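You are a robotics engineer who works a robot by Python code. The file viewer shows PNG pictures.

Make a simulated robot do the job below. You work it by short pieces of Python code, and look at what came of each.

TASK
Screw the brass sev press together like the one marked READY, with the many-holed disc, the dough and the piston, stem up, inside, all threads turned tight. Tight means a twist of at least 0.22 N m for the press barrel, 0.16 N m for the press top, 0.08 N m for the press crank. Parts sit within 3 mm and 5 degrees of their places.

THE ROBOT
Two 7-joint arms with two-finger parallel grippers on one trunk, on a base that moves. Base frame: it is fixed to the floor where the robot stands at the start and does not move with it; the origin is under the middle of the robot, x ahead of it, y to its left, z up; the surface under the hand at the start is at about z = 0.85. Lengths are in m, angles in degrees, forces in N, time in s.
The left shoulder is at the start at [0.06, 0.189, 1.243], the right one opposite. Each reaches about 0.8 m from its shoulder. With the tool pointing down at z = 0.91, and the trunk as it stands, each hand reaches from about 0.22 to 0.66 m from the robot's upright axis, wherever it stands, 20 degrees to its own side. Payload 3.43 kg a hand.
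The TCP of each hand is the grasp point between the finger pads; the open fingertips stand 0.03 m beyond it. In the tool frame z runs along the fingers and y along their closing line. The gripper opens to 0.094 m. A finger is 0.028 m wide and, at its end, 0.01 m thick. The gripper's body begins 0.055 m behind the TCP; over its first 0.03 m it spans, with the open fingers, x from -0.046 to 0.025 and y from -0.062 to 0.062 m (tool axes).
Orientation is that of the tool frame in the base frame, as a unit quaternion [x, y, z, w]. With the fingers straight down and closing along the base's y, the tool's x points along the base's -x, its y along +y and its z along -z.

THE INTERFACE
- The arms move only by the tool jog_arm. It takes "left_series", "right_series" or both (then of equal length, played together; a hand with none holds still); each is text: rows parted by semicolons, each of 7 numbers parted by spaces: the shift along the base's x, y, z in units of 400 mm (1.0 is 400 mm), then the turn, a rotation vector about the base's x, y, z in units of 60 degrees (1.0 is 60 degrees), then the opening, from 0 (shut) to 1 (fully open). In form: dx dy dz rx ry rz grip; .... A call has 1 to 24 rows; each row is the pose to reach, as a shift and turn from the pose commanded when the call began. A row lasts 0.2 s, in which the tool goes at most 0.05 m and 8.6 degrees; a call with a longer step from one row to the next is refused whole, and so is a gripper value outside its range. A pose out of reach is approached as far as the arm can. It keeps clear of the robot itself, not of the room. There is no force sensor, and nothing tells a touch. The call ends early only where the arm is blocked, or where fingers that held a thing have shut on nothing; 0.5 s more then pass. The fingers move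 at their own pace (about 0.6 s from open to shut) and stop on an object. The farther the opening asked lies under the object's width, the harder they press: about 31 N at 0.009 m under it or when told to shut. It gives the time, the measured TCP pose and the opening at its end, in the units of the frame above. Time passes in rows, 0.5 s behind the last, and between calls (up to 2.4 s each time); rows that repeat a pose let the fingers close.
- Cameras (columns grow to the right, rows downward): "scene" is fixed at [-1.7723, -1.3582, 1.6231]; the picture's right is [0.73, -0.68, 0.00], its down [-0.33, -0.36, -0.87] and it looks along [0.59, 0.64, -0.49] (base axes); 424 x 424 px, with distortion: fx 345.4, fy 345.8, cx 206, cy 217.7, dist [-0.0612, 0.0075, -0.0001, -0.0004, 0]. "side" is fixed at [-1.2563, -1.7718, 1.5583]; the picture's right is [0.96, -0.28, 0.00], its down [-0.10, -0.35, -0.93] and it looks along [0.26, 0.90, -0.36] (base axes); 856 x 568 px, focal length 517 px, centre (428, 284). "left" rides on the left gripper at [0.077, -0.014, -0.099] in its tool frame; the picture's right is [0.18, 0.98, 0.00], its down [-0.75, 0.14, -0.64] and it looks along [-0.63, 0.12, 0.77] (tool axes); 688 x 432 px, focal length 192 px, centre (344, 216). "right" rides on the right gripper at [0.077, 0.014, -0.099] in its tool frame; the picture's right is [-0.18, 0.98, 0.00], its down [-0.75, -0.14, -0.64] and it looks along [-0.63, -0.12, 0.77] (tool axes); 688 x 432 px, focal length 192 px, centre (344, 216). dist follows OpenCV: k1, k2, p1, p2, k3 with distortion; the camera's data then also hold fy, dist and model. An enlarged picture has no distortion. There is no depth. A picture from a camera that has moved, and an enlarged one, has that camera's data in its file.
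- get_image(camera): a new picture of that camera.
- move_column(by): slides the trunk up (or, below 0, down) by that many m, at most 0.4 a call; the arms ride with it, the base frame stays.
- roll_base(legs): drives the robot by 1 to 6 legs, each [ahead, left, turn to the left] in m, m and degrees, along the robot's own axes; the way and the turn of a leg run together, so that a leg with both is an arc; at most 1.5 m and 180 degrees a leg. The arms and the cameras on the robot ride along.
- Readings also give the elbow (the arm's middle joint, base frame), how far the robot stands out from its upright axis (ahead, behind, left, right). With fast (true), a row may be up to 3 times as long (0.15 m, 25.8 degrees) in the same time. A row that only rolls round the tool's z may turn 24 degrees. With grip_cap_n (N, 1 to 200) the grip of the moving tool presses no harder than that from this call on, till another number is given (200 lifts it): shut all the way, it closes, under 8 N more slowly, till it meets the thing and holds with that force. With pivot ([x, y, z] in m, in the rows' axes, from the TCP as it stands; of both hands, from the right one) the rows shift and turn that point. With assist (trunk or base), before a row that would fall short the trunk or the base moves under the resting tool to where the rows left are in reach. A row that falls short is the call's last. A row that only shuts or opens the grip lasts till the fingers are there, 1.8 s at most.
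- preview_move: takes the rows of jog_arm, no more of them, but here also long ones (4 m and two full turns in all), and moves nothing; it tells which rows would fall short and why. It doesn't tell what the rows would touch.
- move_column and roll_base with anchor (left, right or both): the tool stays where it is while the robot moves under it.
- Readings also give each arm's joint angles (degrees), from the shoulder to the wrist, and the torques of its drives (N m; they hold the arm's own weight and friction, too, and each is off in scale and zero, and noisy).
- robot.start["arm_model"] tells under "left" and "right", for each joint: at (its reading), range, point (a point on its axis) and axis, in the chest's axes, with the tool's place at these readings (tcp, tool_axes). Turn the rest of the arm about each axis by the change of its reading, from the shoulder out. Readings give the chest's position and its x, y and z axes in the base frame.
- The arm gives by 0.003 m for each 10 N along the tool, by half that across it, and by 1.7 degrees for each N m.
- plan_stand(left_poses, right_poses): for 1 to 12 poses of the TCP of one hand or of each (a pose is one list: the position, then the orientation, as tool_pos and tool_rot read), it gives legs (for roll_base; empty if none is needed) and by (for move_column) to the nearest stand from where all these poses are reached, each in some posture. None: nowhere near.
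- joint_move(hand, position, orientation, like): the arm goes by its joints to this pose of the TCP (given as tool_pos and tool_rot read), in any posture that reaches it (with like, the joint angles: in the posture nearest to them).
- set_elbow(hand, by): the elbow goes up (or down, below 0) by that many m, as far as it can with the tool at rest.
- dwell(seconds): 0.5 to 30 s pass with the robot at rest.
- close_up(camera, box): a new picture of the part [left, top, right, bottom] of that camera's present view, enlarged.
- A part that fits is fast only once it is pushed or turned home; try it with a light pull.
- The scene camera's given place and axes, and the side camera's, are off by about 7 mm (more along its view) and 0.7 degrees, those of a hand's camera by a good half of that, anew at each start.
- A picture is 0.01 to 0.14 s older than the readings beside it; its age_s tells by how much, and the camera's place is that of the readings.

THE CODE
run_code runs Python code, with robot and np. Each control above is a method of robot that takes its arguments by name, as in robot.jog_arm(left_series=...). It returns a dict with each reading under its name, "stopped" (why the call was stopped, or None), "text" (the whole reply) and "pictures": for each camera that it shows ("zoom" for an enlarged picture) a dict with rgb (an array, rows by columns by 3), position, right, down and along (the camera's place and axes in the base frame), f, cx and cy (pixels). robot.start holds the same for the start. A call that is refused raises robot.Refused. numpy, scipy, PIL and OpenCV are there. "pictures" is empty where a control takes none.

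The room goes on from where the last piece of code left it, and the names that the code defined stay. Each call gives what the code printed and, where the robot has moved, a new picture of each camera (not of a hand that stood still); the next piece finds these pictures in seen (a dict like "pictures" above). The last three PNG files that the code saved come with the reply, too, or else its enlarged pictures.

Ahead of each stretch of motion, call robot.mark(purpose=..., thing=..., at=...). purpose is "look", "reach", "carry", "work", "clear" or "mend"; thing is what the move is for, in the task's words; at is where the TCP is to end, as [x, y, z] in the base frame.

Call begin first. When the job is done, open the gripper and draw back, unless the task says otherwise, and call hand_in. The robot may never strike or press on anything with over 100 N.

Request:
begin()

```text
The code runs in /workdir/runs/start0.
time: 0.0
left_tool_pos: [0.4768, 0.1793, 1.1399]
left_tool_rot: [0.0, 1.0, 0.0, -0.002]
left_width: 0.0941
left_joint angles: [-1.1, 27.0, 6.8, 97.3, 0.0, 48.8, 1.1]
left_joint torques: [1.15, -9.54, -11.75, -4.54, 0.1, 0.05, -0.08]
left_elbow: [0.2482, 0.1842, 1.4969]
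right_tool_pos: [0.3237, -0.4338, 1.0761]
right_tool_rot: [0.0, 1.0, 0.0, -0.001]
right_width: 0.0938
right_joint angles: [43.0, 11.9, 34.6, 98.0, 0.0, 35.5, -43.1]
right_joint torques: [0.31, -10.04, -9.14, -4.47, 0.05, 0.02, 0.0]
right_elbow: [0.1844, -0.3078, 1.4807]
trunk travel left (down, up): [-0.815, 0.175]
robot x, y, heading: [0.0024, 0.0022, -0.1]
stands out: [0.523, 0.23, 0.255, 0.495]
chest position: [0.0037, -0.0011, 1.2417]
chest axes: [[1.0, 0.0, -0.0014], [0.0, 1.0, 0.0007], [0.0014, -0.0007, 1.0]]
at 0 s; pictures: scene, right, left, side
```

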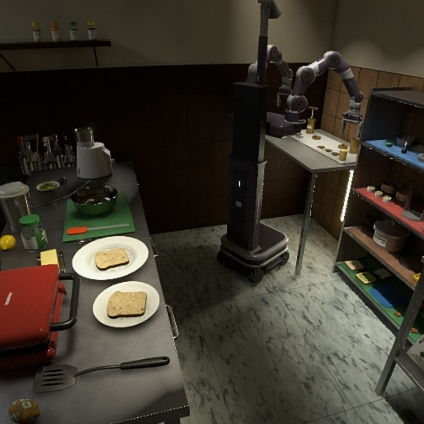

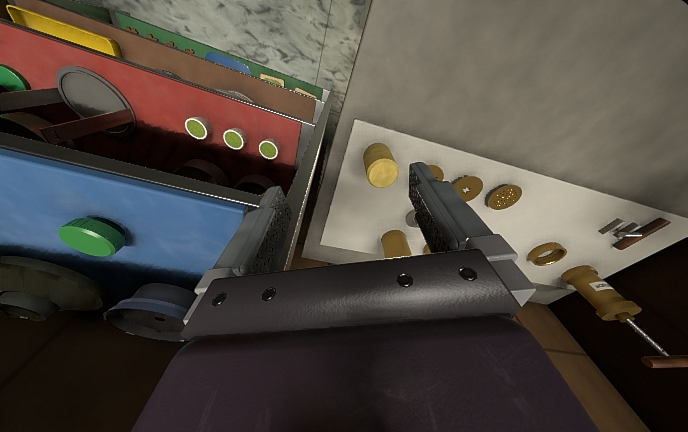

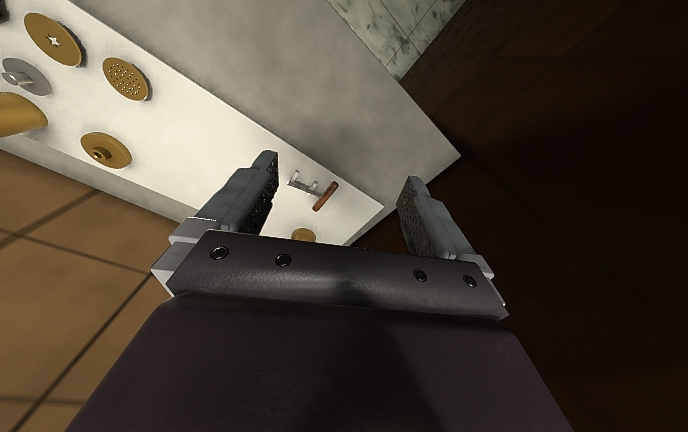

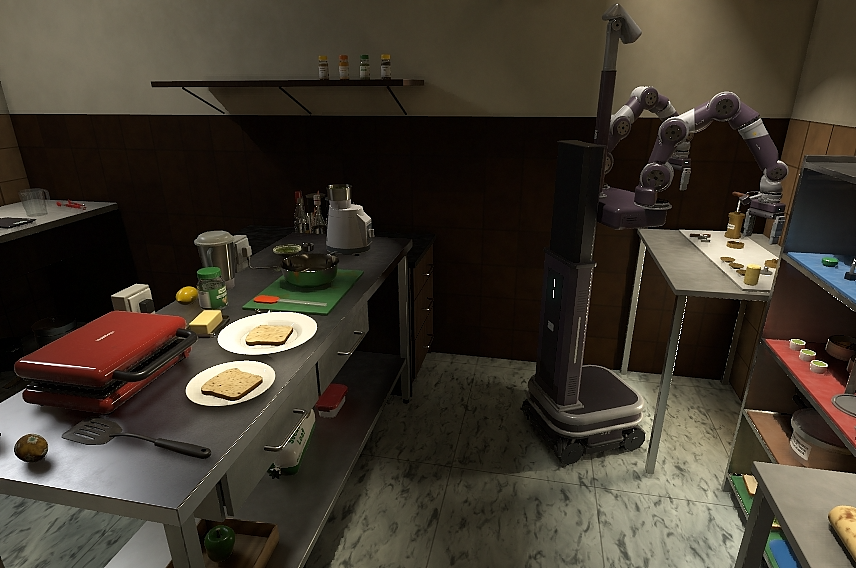

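```python
import numpy as np, cv2
from PIL import Image
print(robot.start.keys())
print(robot.start['arm_model'])
for c,p in robot.start['pictures'].items():
    print(c,{k:v for k,v in p.items() if k!='rgb'})
r=robot.close_up(camera='side',box=[660,170,800,310])
r=robot.close_up(camera='scene',box=[290,95,370,175])
r=robot.close_up(camera='right',box=[340,110,688,400])
print({k:(v if k!='rgb' else v.shape) for k,v in r['pictures']['zoom'].items()})
```

```text
dict_keys(['stopped', 'text', 'time', 'left_tool_pos', 'left_tool_rot', 'left_width', 'left_joint angles', 'left_joint torques', 'left_elbow', 'right_tool_pos', 'right_tool_rot', 'right_width', 'right_joint angles', 'right_joint torques', 'right_elbow', 'trunk travel left (down, up)', 'robot x, y, heading', 'stands out', 'chest position', 'chest axes', 'pictures', 'arm_model'])
{'left': {'at': [-1.09, 26.97, 6.83, 97.33, -0.01, 48.84, 1.1], 'range': [[-129.0, 129.0], [-18.0, 155.0], [-26.0, 95.0], [2.0, 147.0], [-164.0, 164.0], [-115.0, 55.0], [-172.0, 172.0]], 'point': [[0.0584, 0.1896, -0.0996], [0.0582, 0.1897, 0.0004], [0.13, 0.1884, 0.142], [0.247, 0.1863, 0.2547], [0.335, 0.1846, 0.2241], [0.4737, 0.1818, 0.1032], [0.4738, 0.1818, 0.0332]], 'axis': [[-0.0014, 0.0007, 1.0], [0.0191, 0.9998, -0.0007], [0.0191, 0.9998, -0.0007], [0.0191, 0.9998, -0.0007], [-0.7539, 0.0148, 0.6568], [0.0192, 0.9998, -0.0006], [-0.0018, 0.0006, 1.0]], 'slides': [False, False, False, False, False, False, False], 'tcp': [0.474, 0.1817, -0.1018], 'tool_axes': [[-1.0, 0.0, -0.0018], [0.0, 1.0, -0.0006], [0.0018, -0.0006, -1.0]]}, 'right': {'at': [43.03, 11.85, 34.58, 98.05, 0.03, 35.5, -43.05], 'range': [[-129.0, 129.0], [-18.0, 155.0], [-26.0, 95.0], [2.0, 147.0], [-164.0, 164.0], [-115.0, 55.0], [-172.0, 172.0]], 'point': [[0.0584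, -0.188, -0.0994], [0.0582, -0.188, 0.0006], [0.0818, -0.2101, 0.156], [0.1833, -0.3048, 0.2406], [0.2407, -0.3585, 0.1904], [0.319, -0.4315, 0.0408], [0.3192, -0.4315, -0.0292]], 'axis': [[0.0014, -0.0007, -1.0], [0.6824, 0.731, 0.0005], [0.6824, 0.731, 0.0005], [0.6824, 0.731, 0.0005], [0.4259, -0.397, -0.813], [0.6827, 0.7307, 0.0007], [0.0019, -0.0008, -1.0]], 'slides': [False, False, False, False, False, False, False], 'tcp': [0.3194, -0.4316, -0.1642], 'tool_axes': [[-1.0, 0.0, -0.0019], [0.0, 1.0, -0.0008], [0.0019, -0.0008, -1.0]]}}
scene {'position': array([-1.7723, -1.3582,  1.6231]), 'right': array([ 0.7328, -0.6805,  0.    ]), 'down': array([-0.333 , -0.3586, -0.8721]), 'along': array([ 0.5935,  0.639 , -0.4893]), 'f': 345.4, 'cx': 206.0, 'cy': 217.7, 'fy': 345.8, 'dist': array([-0.0612,  0.0075, -0.0001, -0.0004,  0.    ]), 'model': 'radial', 'age_s': 0.023}
right {'position': array([ 0.2459, -0.4187,  1.1767]), 'right': array([0.1858, 0.9826, 0.0012]), 'down': array([ 0.7535, -0.1433,  0.6416]), 'along': array([ 0.6306, -0.1183, -0.767 ]), 'f': 191.6, 'cx': 344.0, 'cy': 216.0, 'age_s': 0.039}
left {'position': array([0.3998, 0.1657, 1.2372]), 'right': array([-0.1851,  0.9827,  0.0028]), 'down': array([0.7539, 0.1401, 0.6418]), 'along': array([ 0.6303,  0.121 , -0.7668]), 'f': 191.6, 'cx': 344.0, 'cy': 216.0, 'age_s': 0.051}
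side {'position': array([-1.2563, -1.7718,  1.5583]), 'right': array([ 0.9594, -0.282 ,  0.    ]), 'down': array([-0.1016, -0.3457, -0.9328]), 'along': array([ 0.263 ,  0.895 , -0.3604]), 'f': 517.4, 'cx': 428.0, 'cy': 284.0, 'age_s': 0.024}
{'position': array([ 0.2459, -0.4187,  1.1767]), 'right': array([0.1858, 0.9826, 0.0012]), 'down': array([ 0.7535, -0.1433,  0.6416]), 'along': array([ 0.6306, -0.1183, -0.767 ]), 'f': 285.4, 'cx': 175.6, 'cy': 157.9, 'age_s': 0.039, 'rgb': (432, 688, 3)}
at 0 s; pictures: 002_zoom.png, 003_zoom.png, 004_zoom.png
```

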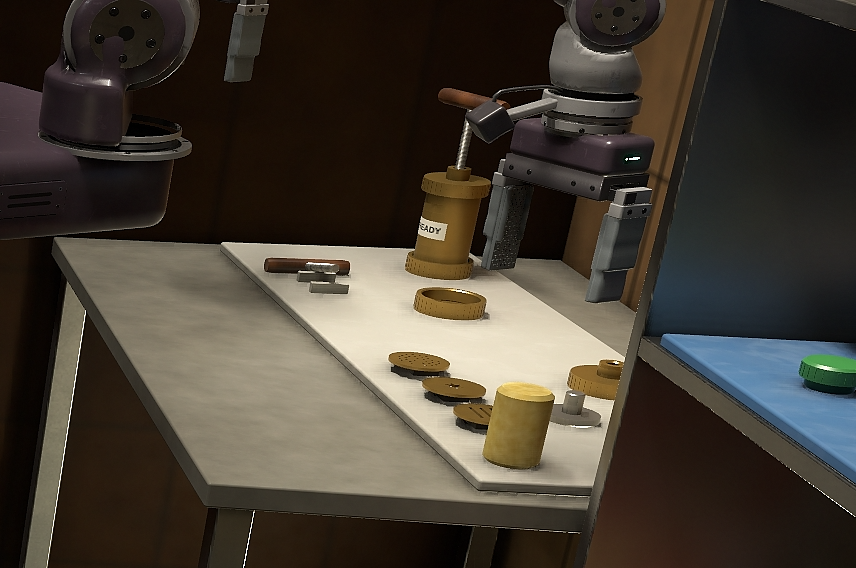

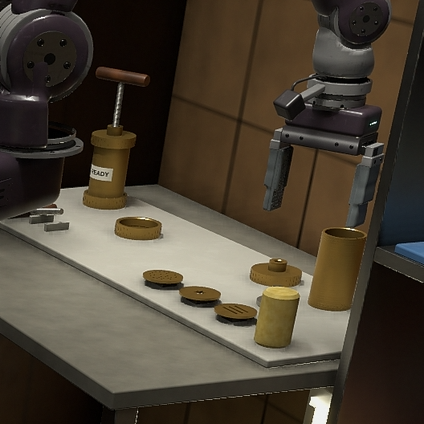

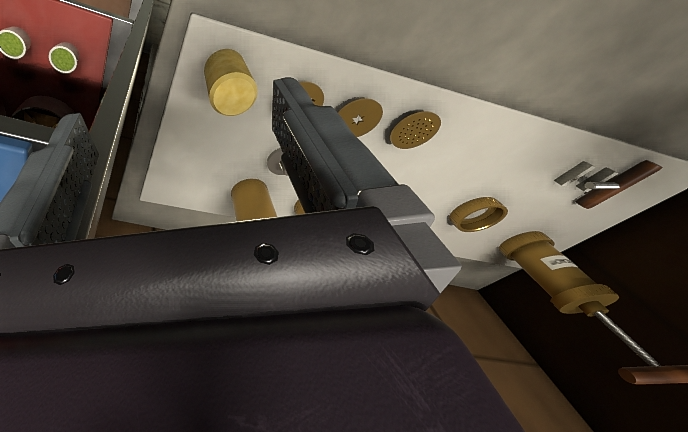

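```python
Z={}
def zoom(cam,box,name=None):
    r=robot.close_up(camera=cam,box=[int(b) for b in box])
    p=r['pictures']['zoom']
    if name: Z[name]=p
    return p
zoom('side',[675,180,765,260],'s1')
zoom('side',[700,235,790,295],'s2')
zoom('scene',[315,125,365,175],'c1')
```

```text
at 0 s; pictures: 005_zoom.png, 006_zoom.png, 007_zoom.png
```

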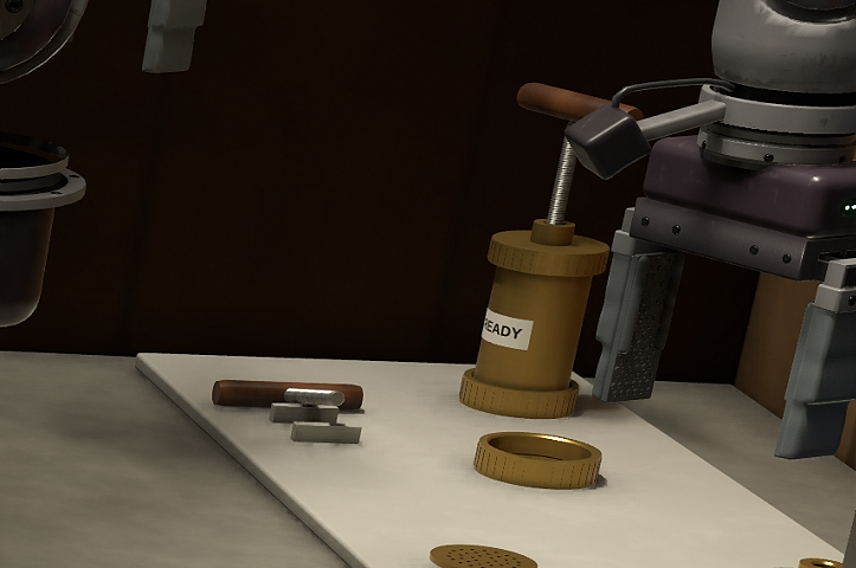

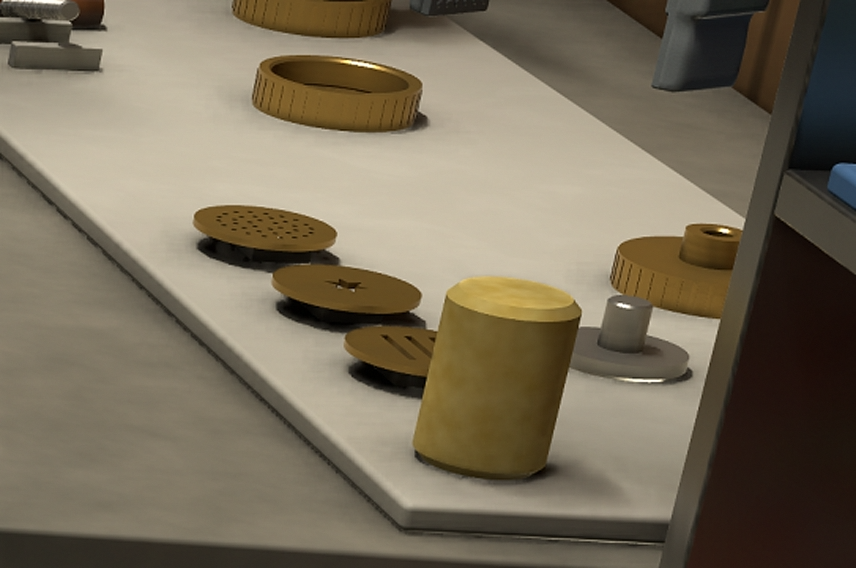

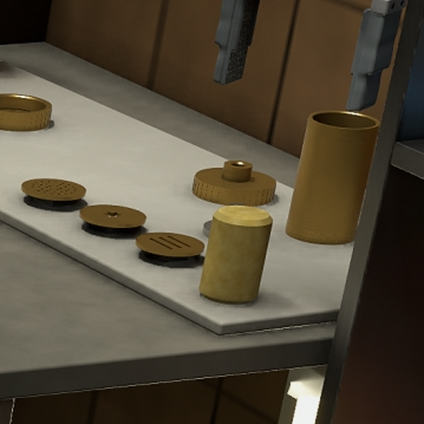

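```python
zoom('left',[260,150,380,250],'l1')
zoom('left',[0,0,200,190],'l2')
zoom('right',[520,190,688,380],'r1')
```

```text
at 0 s; pictures: 008_zoom.png, 009_zoom.png, 010_zoom.png
```

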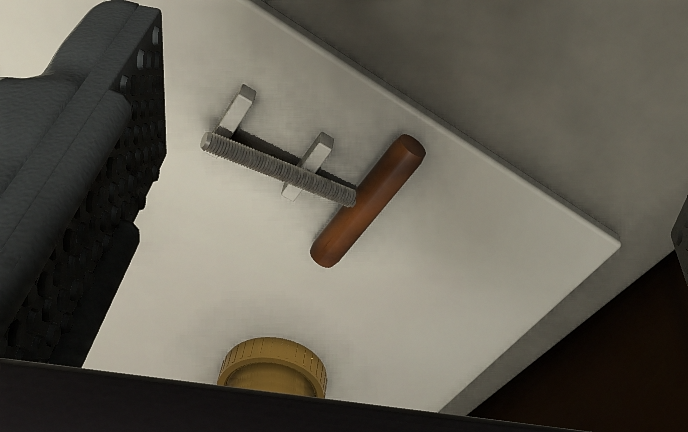

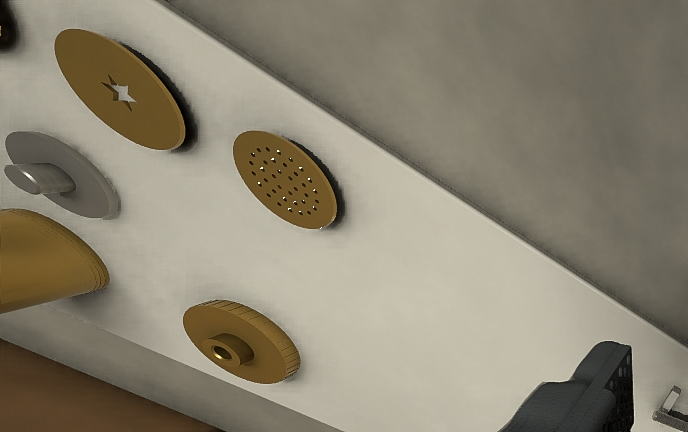

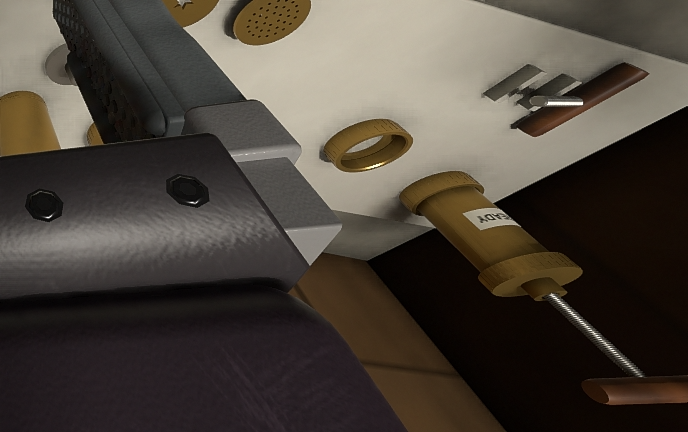

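```python
from scipy.spatial.transform import Rotation as Rot
from scipy.optimize import least_squares
np.set_printoptions(precision=4,suppress=True)
def ray(p,u,v):
    x=(u-p['cx'])/p['f']; y=(v-p['cy'])/p.get('fy',p['f'])
    if 'dist' in p:
        q=cv2.undistortPoints(np.array([[[x,y]]],float),np.eye(3),np.array(p['dist'],float))[0,0]; x,y=q
    d=np.array(p['along'])+x*np.array(p['right'])+y*np.array(p['down'])
    return np.array(p['position'],float),d/np.linalg.norm(d)
def proj(p,X):
    X=np.atleast_2d(X)-p['position']
    z=X@p['along']; x=X@p['right']/z; y=X@p['down']/z
    if 'dist' in p:
        k1,k2,p1,p2,k3=p['dist']; r2=x*x+y*y; s=1+k1*r2+k2*r2*r2+k3*r2**3
        x,y=x*s+2*p1*x*y+p2*(r2+2*x*x), y*s+p1*(r2+2*y*y)+2*p2*x*y
    return np.stack([p['cx']+p['f']*x,p['cy']+p.get('fy',p['f'])*y],1)
def onz(p,u,v,z):
    o,d=ray(p,u,v); return o+d*(z-o[2])/d[2]
def tri(*obs):
    A=np.zeros((3,3)); b=np.zeros(3); rs=[]
    for p,u,v in obs:
        o,d=ray(p,u,v); M=np.eye(3)-np.outer(d,d); A+=M; b+=M@o; rs.append((o,M))
    X=np.linalg.solve(A,b)
    return X,[round(float(np.linalg.norm(M@(X-o))),4) for o,M in rs]
for k,p in Z.items(): print(k,p['f'],p['cx'],p['cy'],p['along'])
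print('holed disc',tri((Z['s2'],265,226),(Z['c1'],54,188),(Z['l2'],285,180),(Z['r1'],272,20)))
print('holed disc',tri((Z['l2'],285,180),(Z['r1'],272,20)))
print('star disc',tri((Z['s2'],347,285),(Z['c1'],113,215),(Z['l2'],119,92)))
print('top boss',tri((Z['s2'],714,231),(Z['c1'],238,164),(Z['l2'],220,353)))
print('piston stem',tri((Z['s2'],628,301),(Z['l2'],22,179)))
print('ring top',tri((Z['s2'],338,73),(Z['r1'],371,151)))
print('ready boss',tri((Z['s1'],554,224),(Z['r1'],549,294)))
print('crank tip',tri((Z['l1'],205,141),(Z['r1'],533,102)))
print('mat corner',tri((Z['l1'],620,243),(Z['s1'],137,355)))
S=robot.start['pictures']
print('mat corner2',tri((Z['s2'],402,510),(Z['c1'],219,327),(S['right'],355,119)))
print('dough top',tri((Z['s2'],514,294),(Z['c1'],242,214),(S['right'],382,173)))
```

```text
s1 3673.7 -1645.2 738.4 [ 0.263   0.895  -0.3604]
s2 4898.2 -2572.9 463.9 [ 0.263   0.895  -0.3604]
c1 2811.7 -894.2 770.2 [ 0.5935  0.639  -0.4893]
l1 827.6 447.7 285.1 [ 0.6303  0.121  -0.7668]
l2 435.6 782.1 491.1 [ 0.6303  0.121  -0.7668]
r1 435.6 -94.1 59.1 [ 0.6306 -0.1183 -0.767 ]
holed disc (array([ 0.4983, -0.1612,  0.8725]), [0.0165, 0.0201, 0.0083, 0.0103])
holed disc (array([ 0.4954, -0.16  ,  0.8799]), [0.0078, 0.0078])
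star disc (array([ 0.4626, -0.2394,  0.871 ]), [0.0193, 0.0176, 0.0031])
top boss (array([ 0.6295, -0.2632,  0.8863]), [0.019, 0.0179, 0.0026])
piston stem (array([ 0.5241, -0.3235,  0.8921]), [0.0105, 0.0105])
ring top (array([ 0.6867, -0.0225,  0.8971]), [0.0041, 0.0041])
ready boss (array([ 0.6613, -0.0244,  1.0424]), [0.0031, 0.0031])
crank tip (array([0.6229, 0.0883, 0.8961]), [0.0075, 0.0075])
mat corner (array([0.6647, 0.3074, 0.8689]), [0.0104, 0.0104])
mat corner2 (array([ 0.3246, -0.4129,  0.8506]), [0.0159, 0.0159, 0.0028])
dough top (array([ 0.3866, -0.3855,  0.9226]), [0.0167, 0.0162, 0.0032])
at 0 s; pictures: none, as the robot has not moved
```

```python
import time,os
t=time.time()
def zoomat(cam,u,v,mag=6,name=None):
    W,H={'left':(688,432),'right':(688,432),'side':(856,568),'scene':(424,424)}[cam]
    w=W/mag;h=H/mag
    l=min(max(u-w/2,0),W-w); tp=min(max(v-h/2,0),H-h)
    return zoom(cam,[round(l),round(tp),round(l+w),round(tp+h)],name)
def save(img,name,gamma=1.0):
    img=np.asarray(img)
    if gamma!=1.0: img=(255*(img/255.)**gamma).astype(np.uint8)
    Image.fromarray(img).save(name)
a=zoomat('right',275,210,6,'rfa'); b=zoomat('right',425,190,6,'rfb')
c=zoomat('left',262,178,6,'lfa'); d=zoomat('left',415,200,6,'lfb')
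save(np.vstack([np.hstack([a['rgb'],b['rgb']]),np.hstack([c['rgb'],d['rgb']])]),'f.png',0.6)
e=zoomat('side',765,205,7,'sg'); save(e['rgb'],'g.png',0.6)
e=zoomat('side',680,165,7,'sgl'); save(e['rgb'],'h.png',0.6)
print(time.time()-t, os.getcwd(), os.listdir('.'))
```

```text
4.966614246368408 /workdir/runs/start0 ['now.json', '.link', '.new', 'g.png', '.mark', 'h.png', '.shown', 'printed.txt', 'pics', 'f.png']
at 0 s; pictures: f.png, g.png, h.png
```

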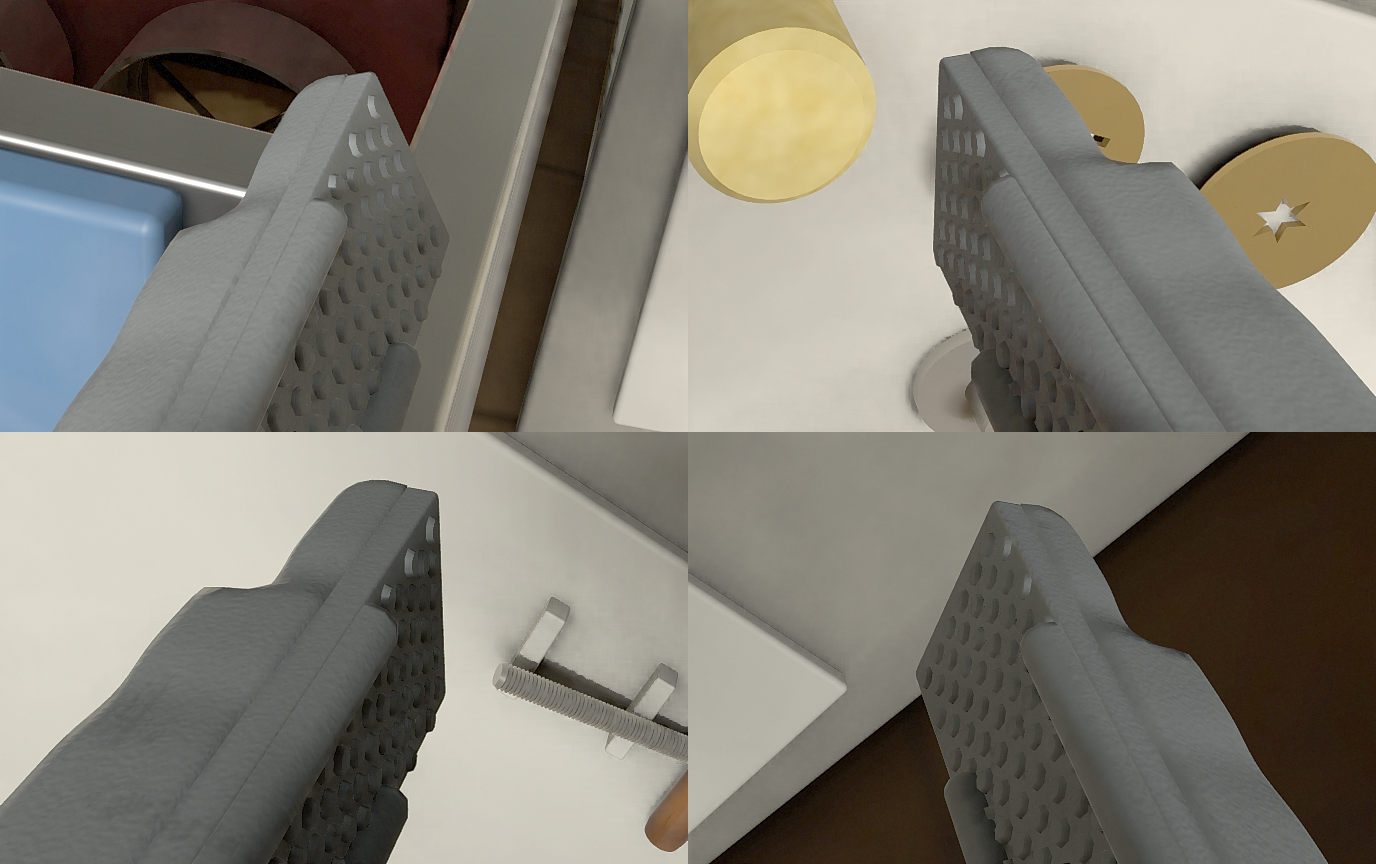

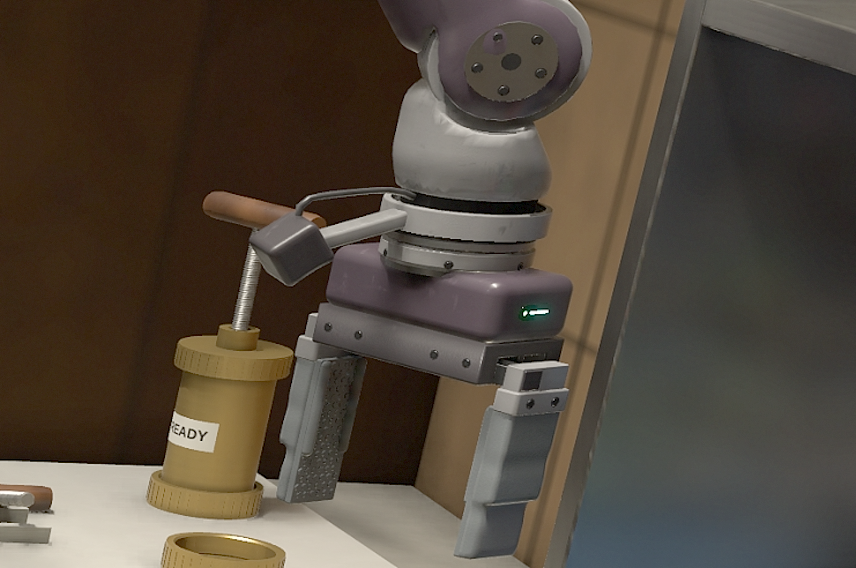

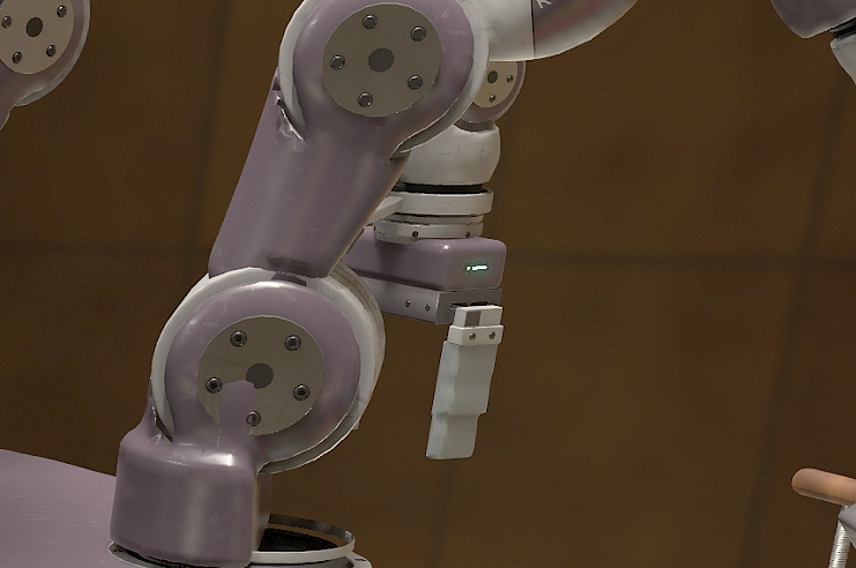

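```python
def grid(imgs,n=2):
    h=max(i.shape[0] for i in imgs); w=max(i.shape[1] for i in imgs)
    rows=-(-len(imgs)//n); out=np.zeros((rows*h,n*w,3),np.uint8)
    for k,i in enumerate(imgs): out[(k//n)*h:(k//n)*h+i.shape[0],(k%n)*w:(k%n)*w+i.shape[1]]=i
    return out
zoomat('right',245,295,6,'rsa'); zoomat('right',437,277,6,'rsb'); zoomat('left',252,256,6,'lsa'); zoomat('left',445,278,6,'lsb')
save(grid([Z[k]['rgb'] for k in ['rsa','rsb','lsa','lsb']]),'f.png',0.6)
zoomat('right',370,145,6,'ra'); zoomat('right',485,193,6,'rb'); zoomat('right',565,268,6,'rc'); zoomat('right',632,235,6,'rd')
save(grid([Z[k]['rgb'] for k in ['ra','rb','rc','rd']]),'g.png',0.8)
zoomat('left',57,50,5,'la'); zoomat('left',120,80,6,'lb'); zoomat('left',75,135,5,'lc'); zoomat('left',335,208,5.5,'ld')
save(grid([Z[k]['rgb'] for k in ['la','lb','lc','ld']]),'h.png',0.8)
```

```text
at 0 s; pictures: f.png, g.png, h.png
```

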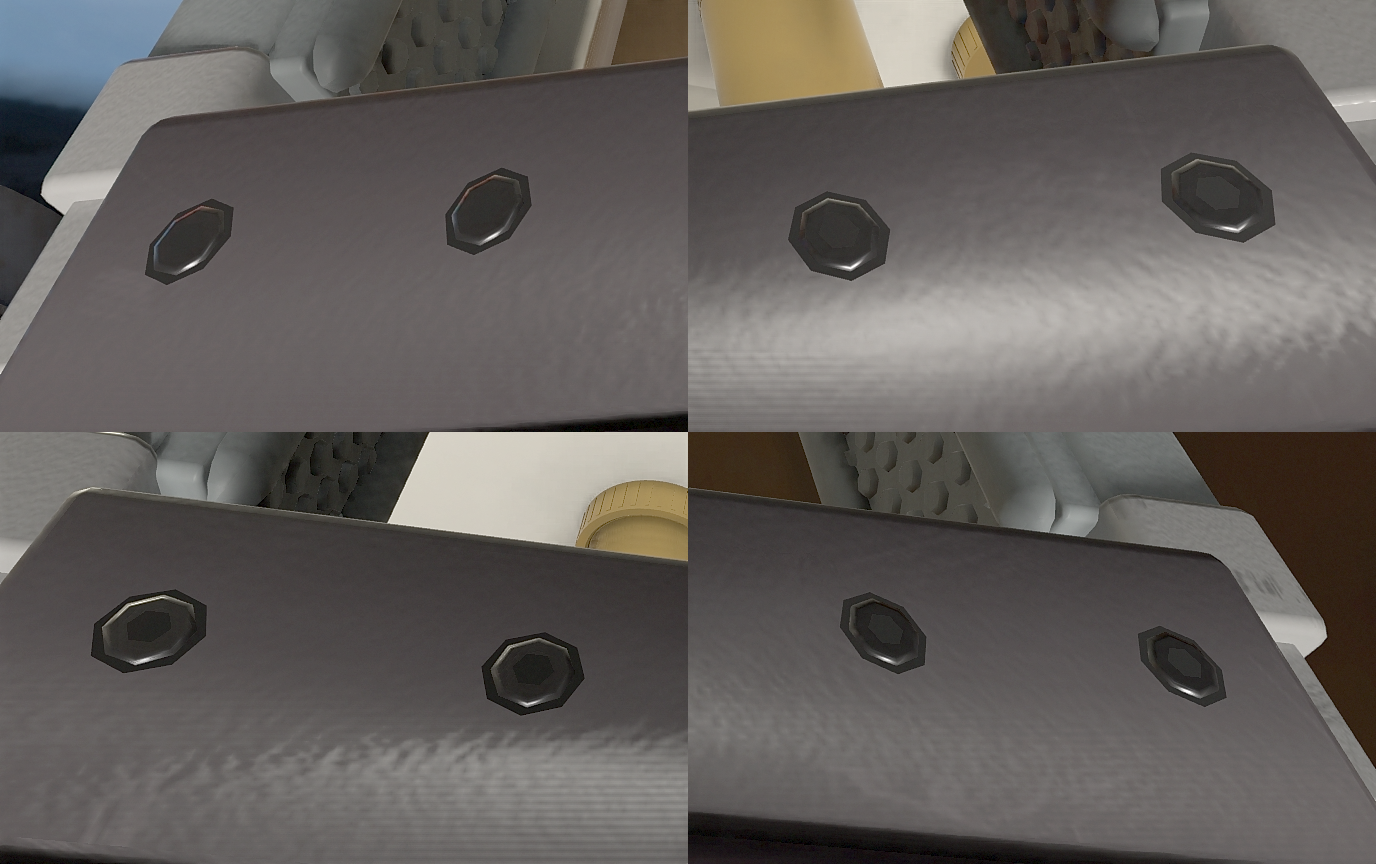

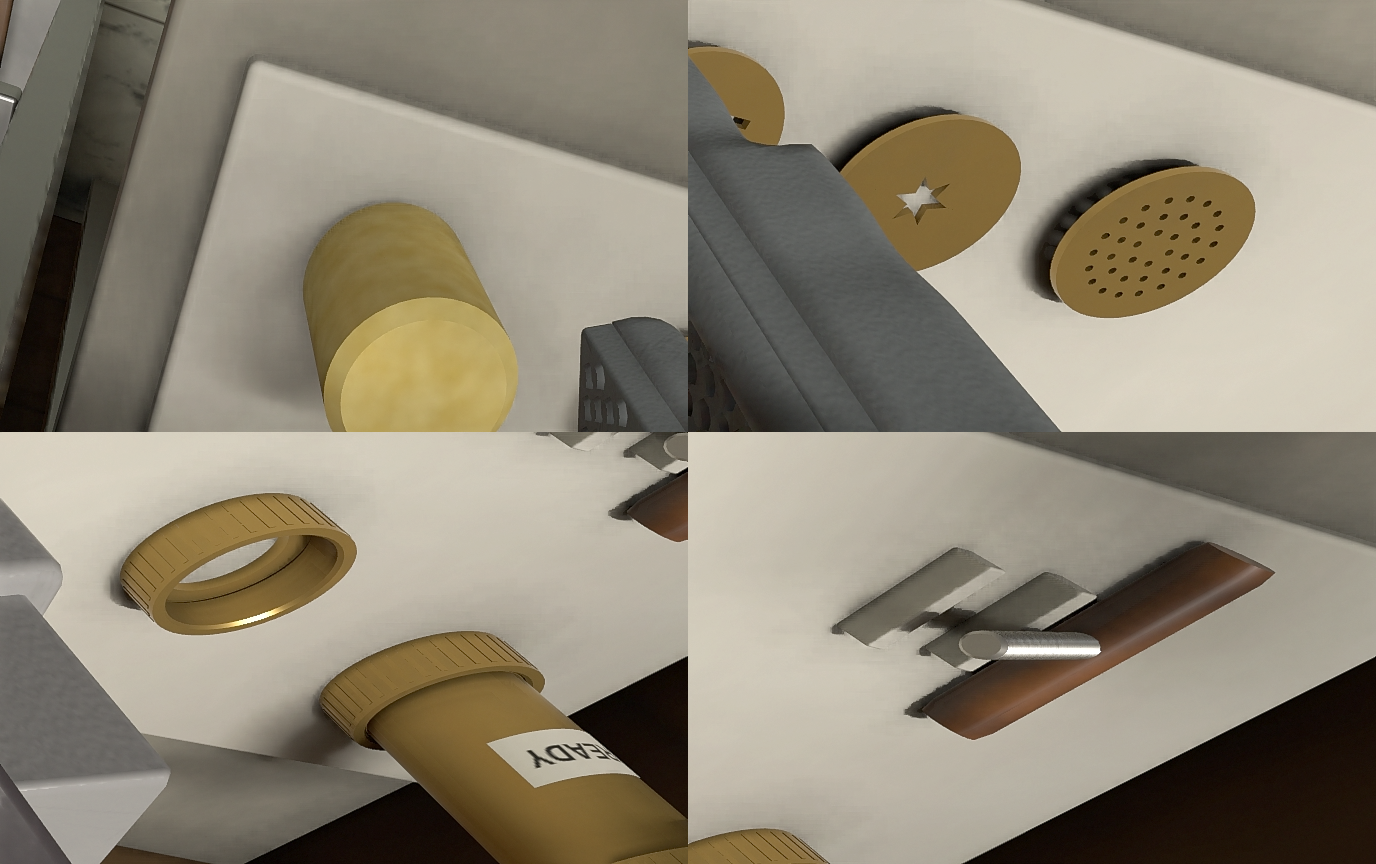

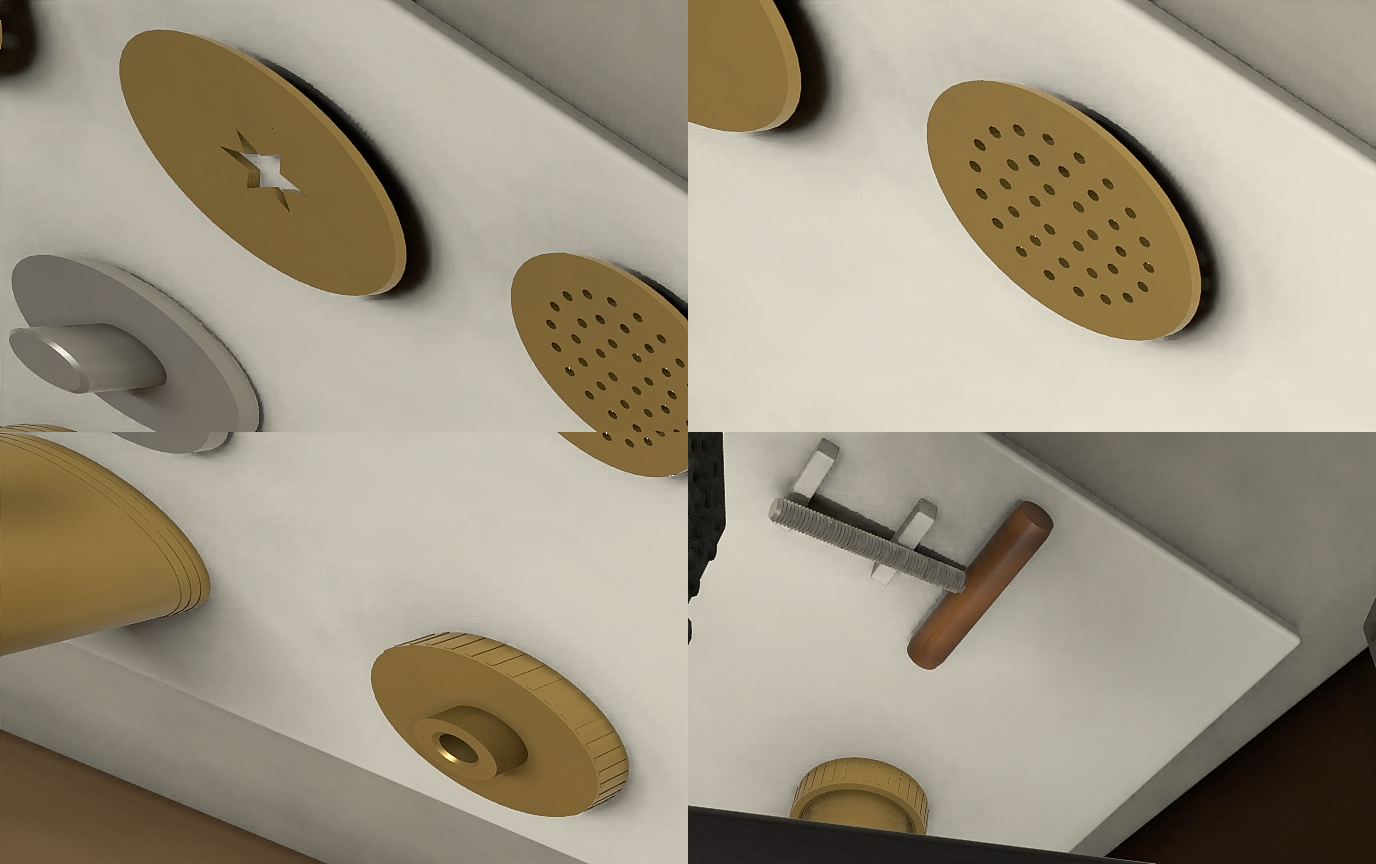

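```python
zoomat('side',700,238,12,'sa'); zoomat('side',738,262,12,'sb'); zoomat('side',738,222,9,'sc'); zoomat('side',755,275,12,'sd')
save(grid([Z[k]['rgb'] for k in ['sa','sb','sc','sd']]),'f.png',0.8)
zoomat('scene',313,123,10,'ca'); zoomat('scene',340,150,8,'cb'); zoomat('scene',298,136,12,'cc'); zoomat('scene',330,160,7,'cd')
save(grid([Z[k]['rgb'] for k in ['ca','cb','cc','cd']]),'g.png',0.8)
zoomat('right',625,315,6,'re'); zoomat('right',360,240,5,'rf'); zoomat('left',430,170,5,'le'); zoomat('right',650,345,6,'rg')
save(grid([Z[k]['rgb'] for k in ['re','rf','le','rg']]),'h.png',0.8)
```

```text
at 0 s; pictures: f.png, g.png, h.png
```

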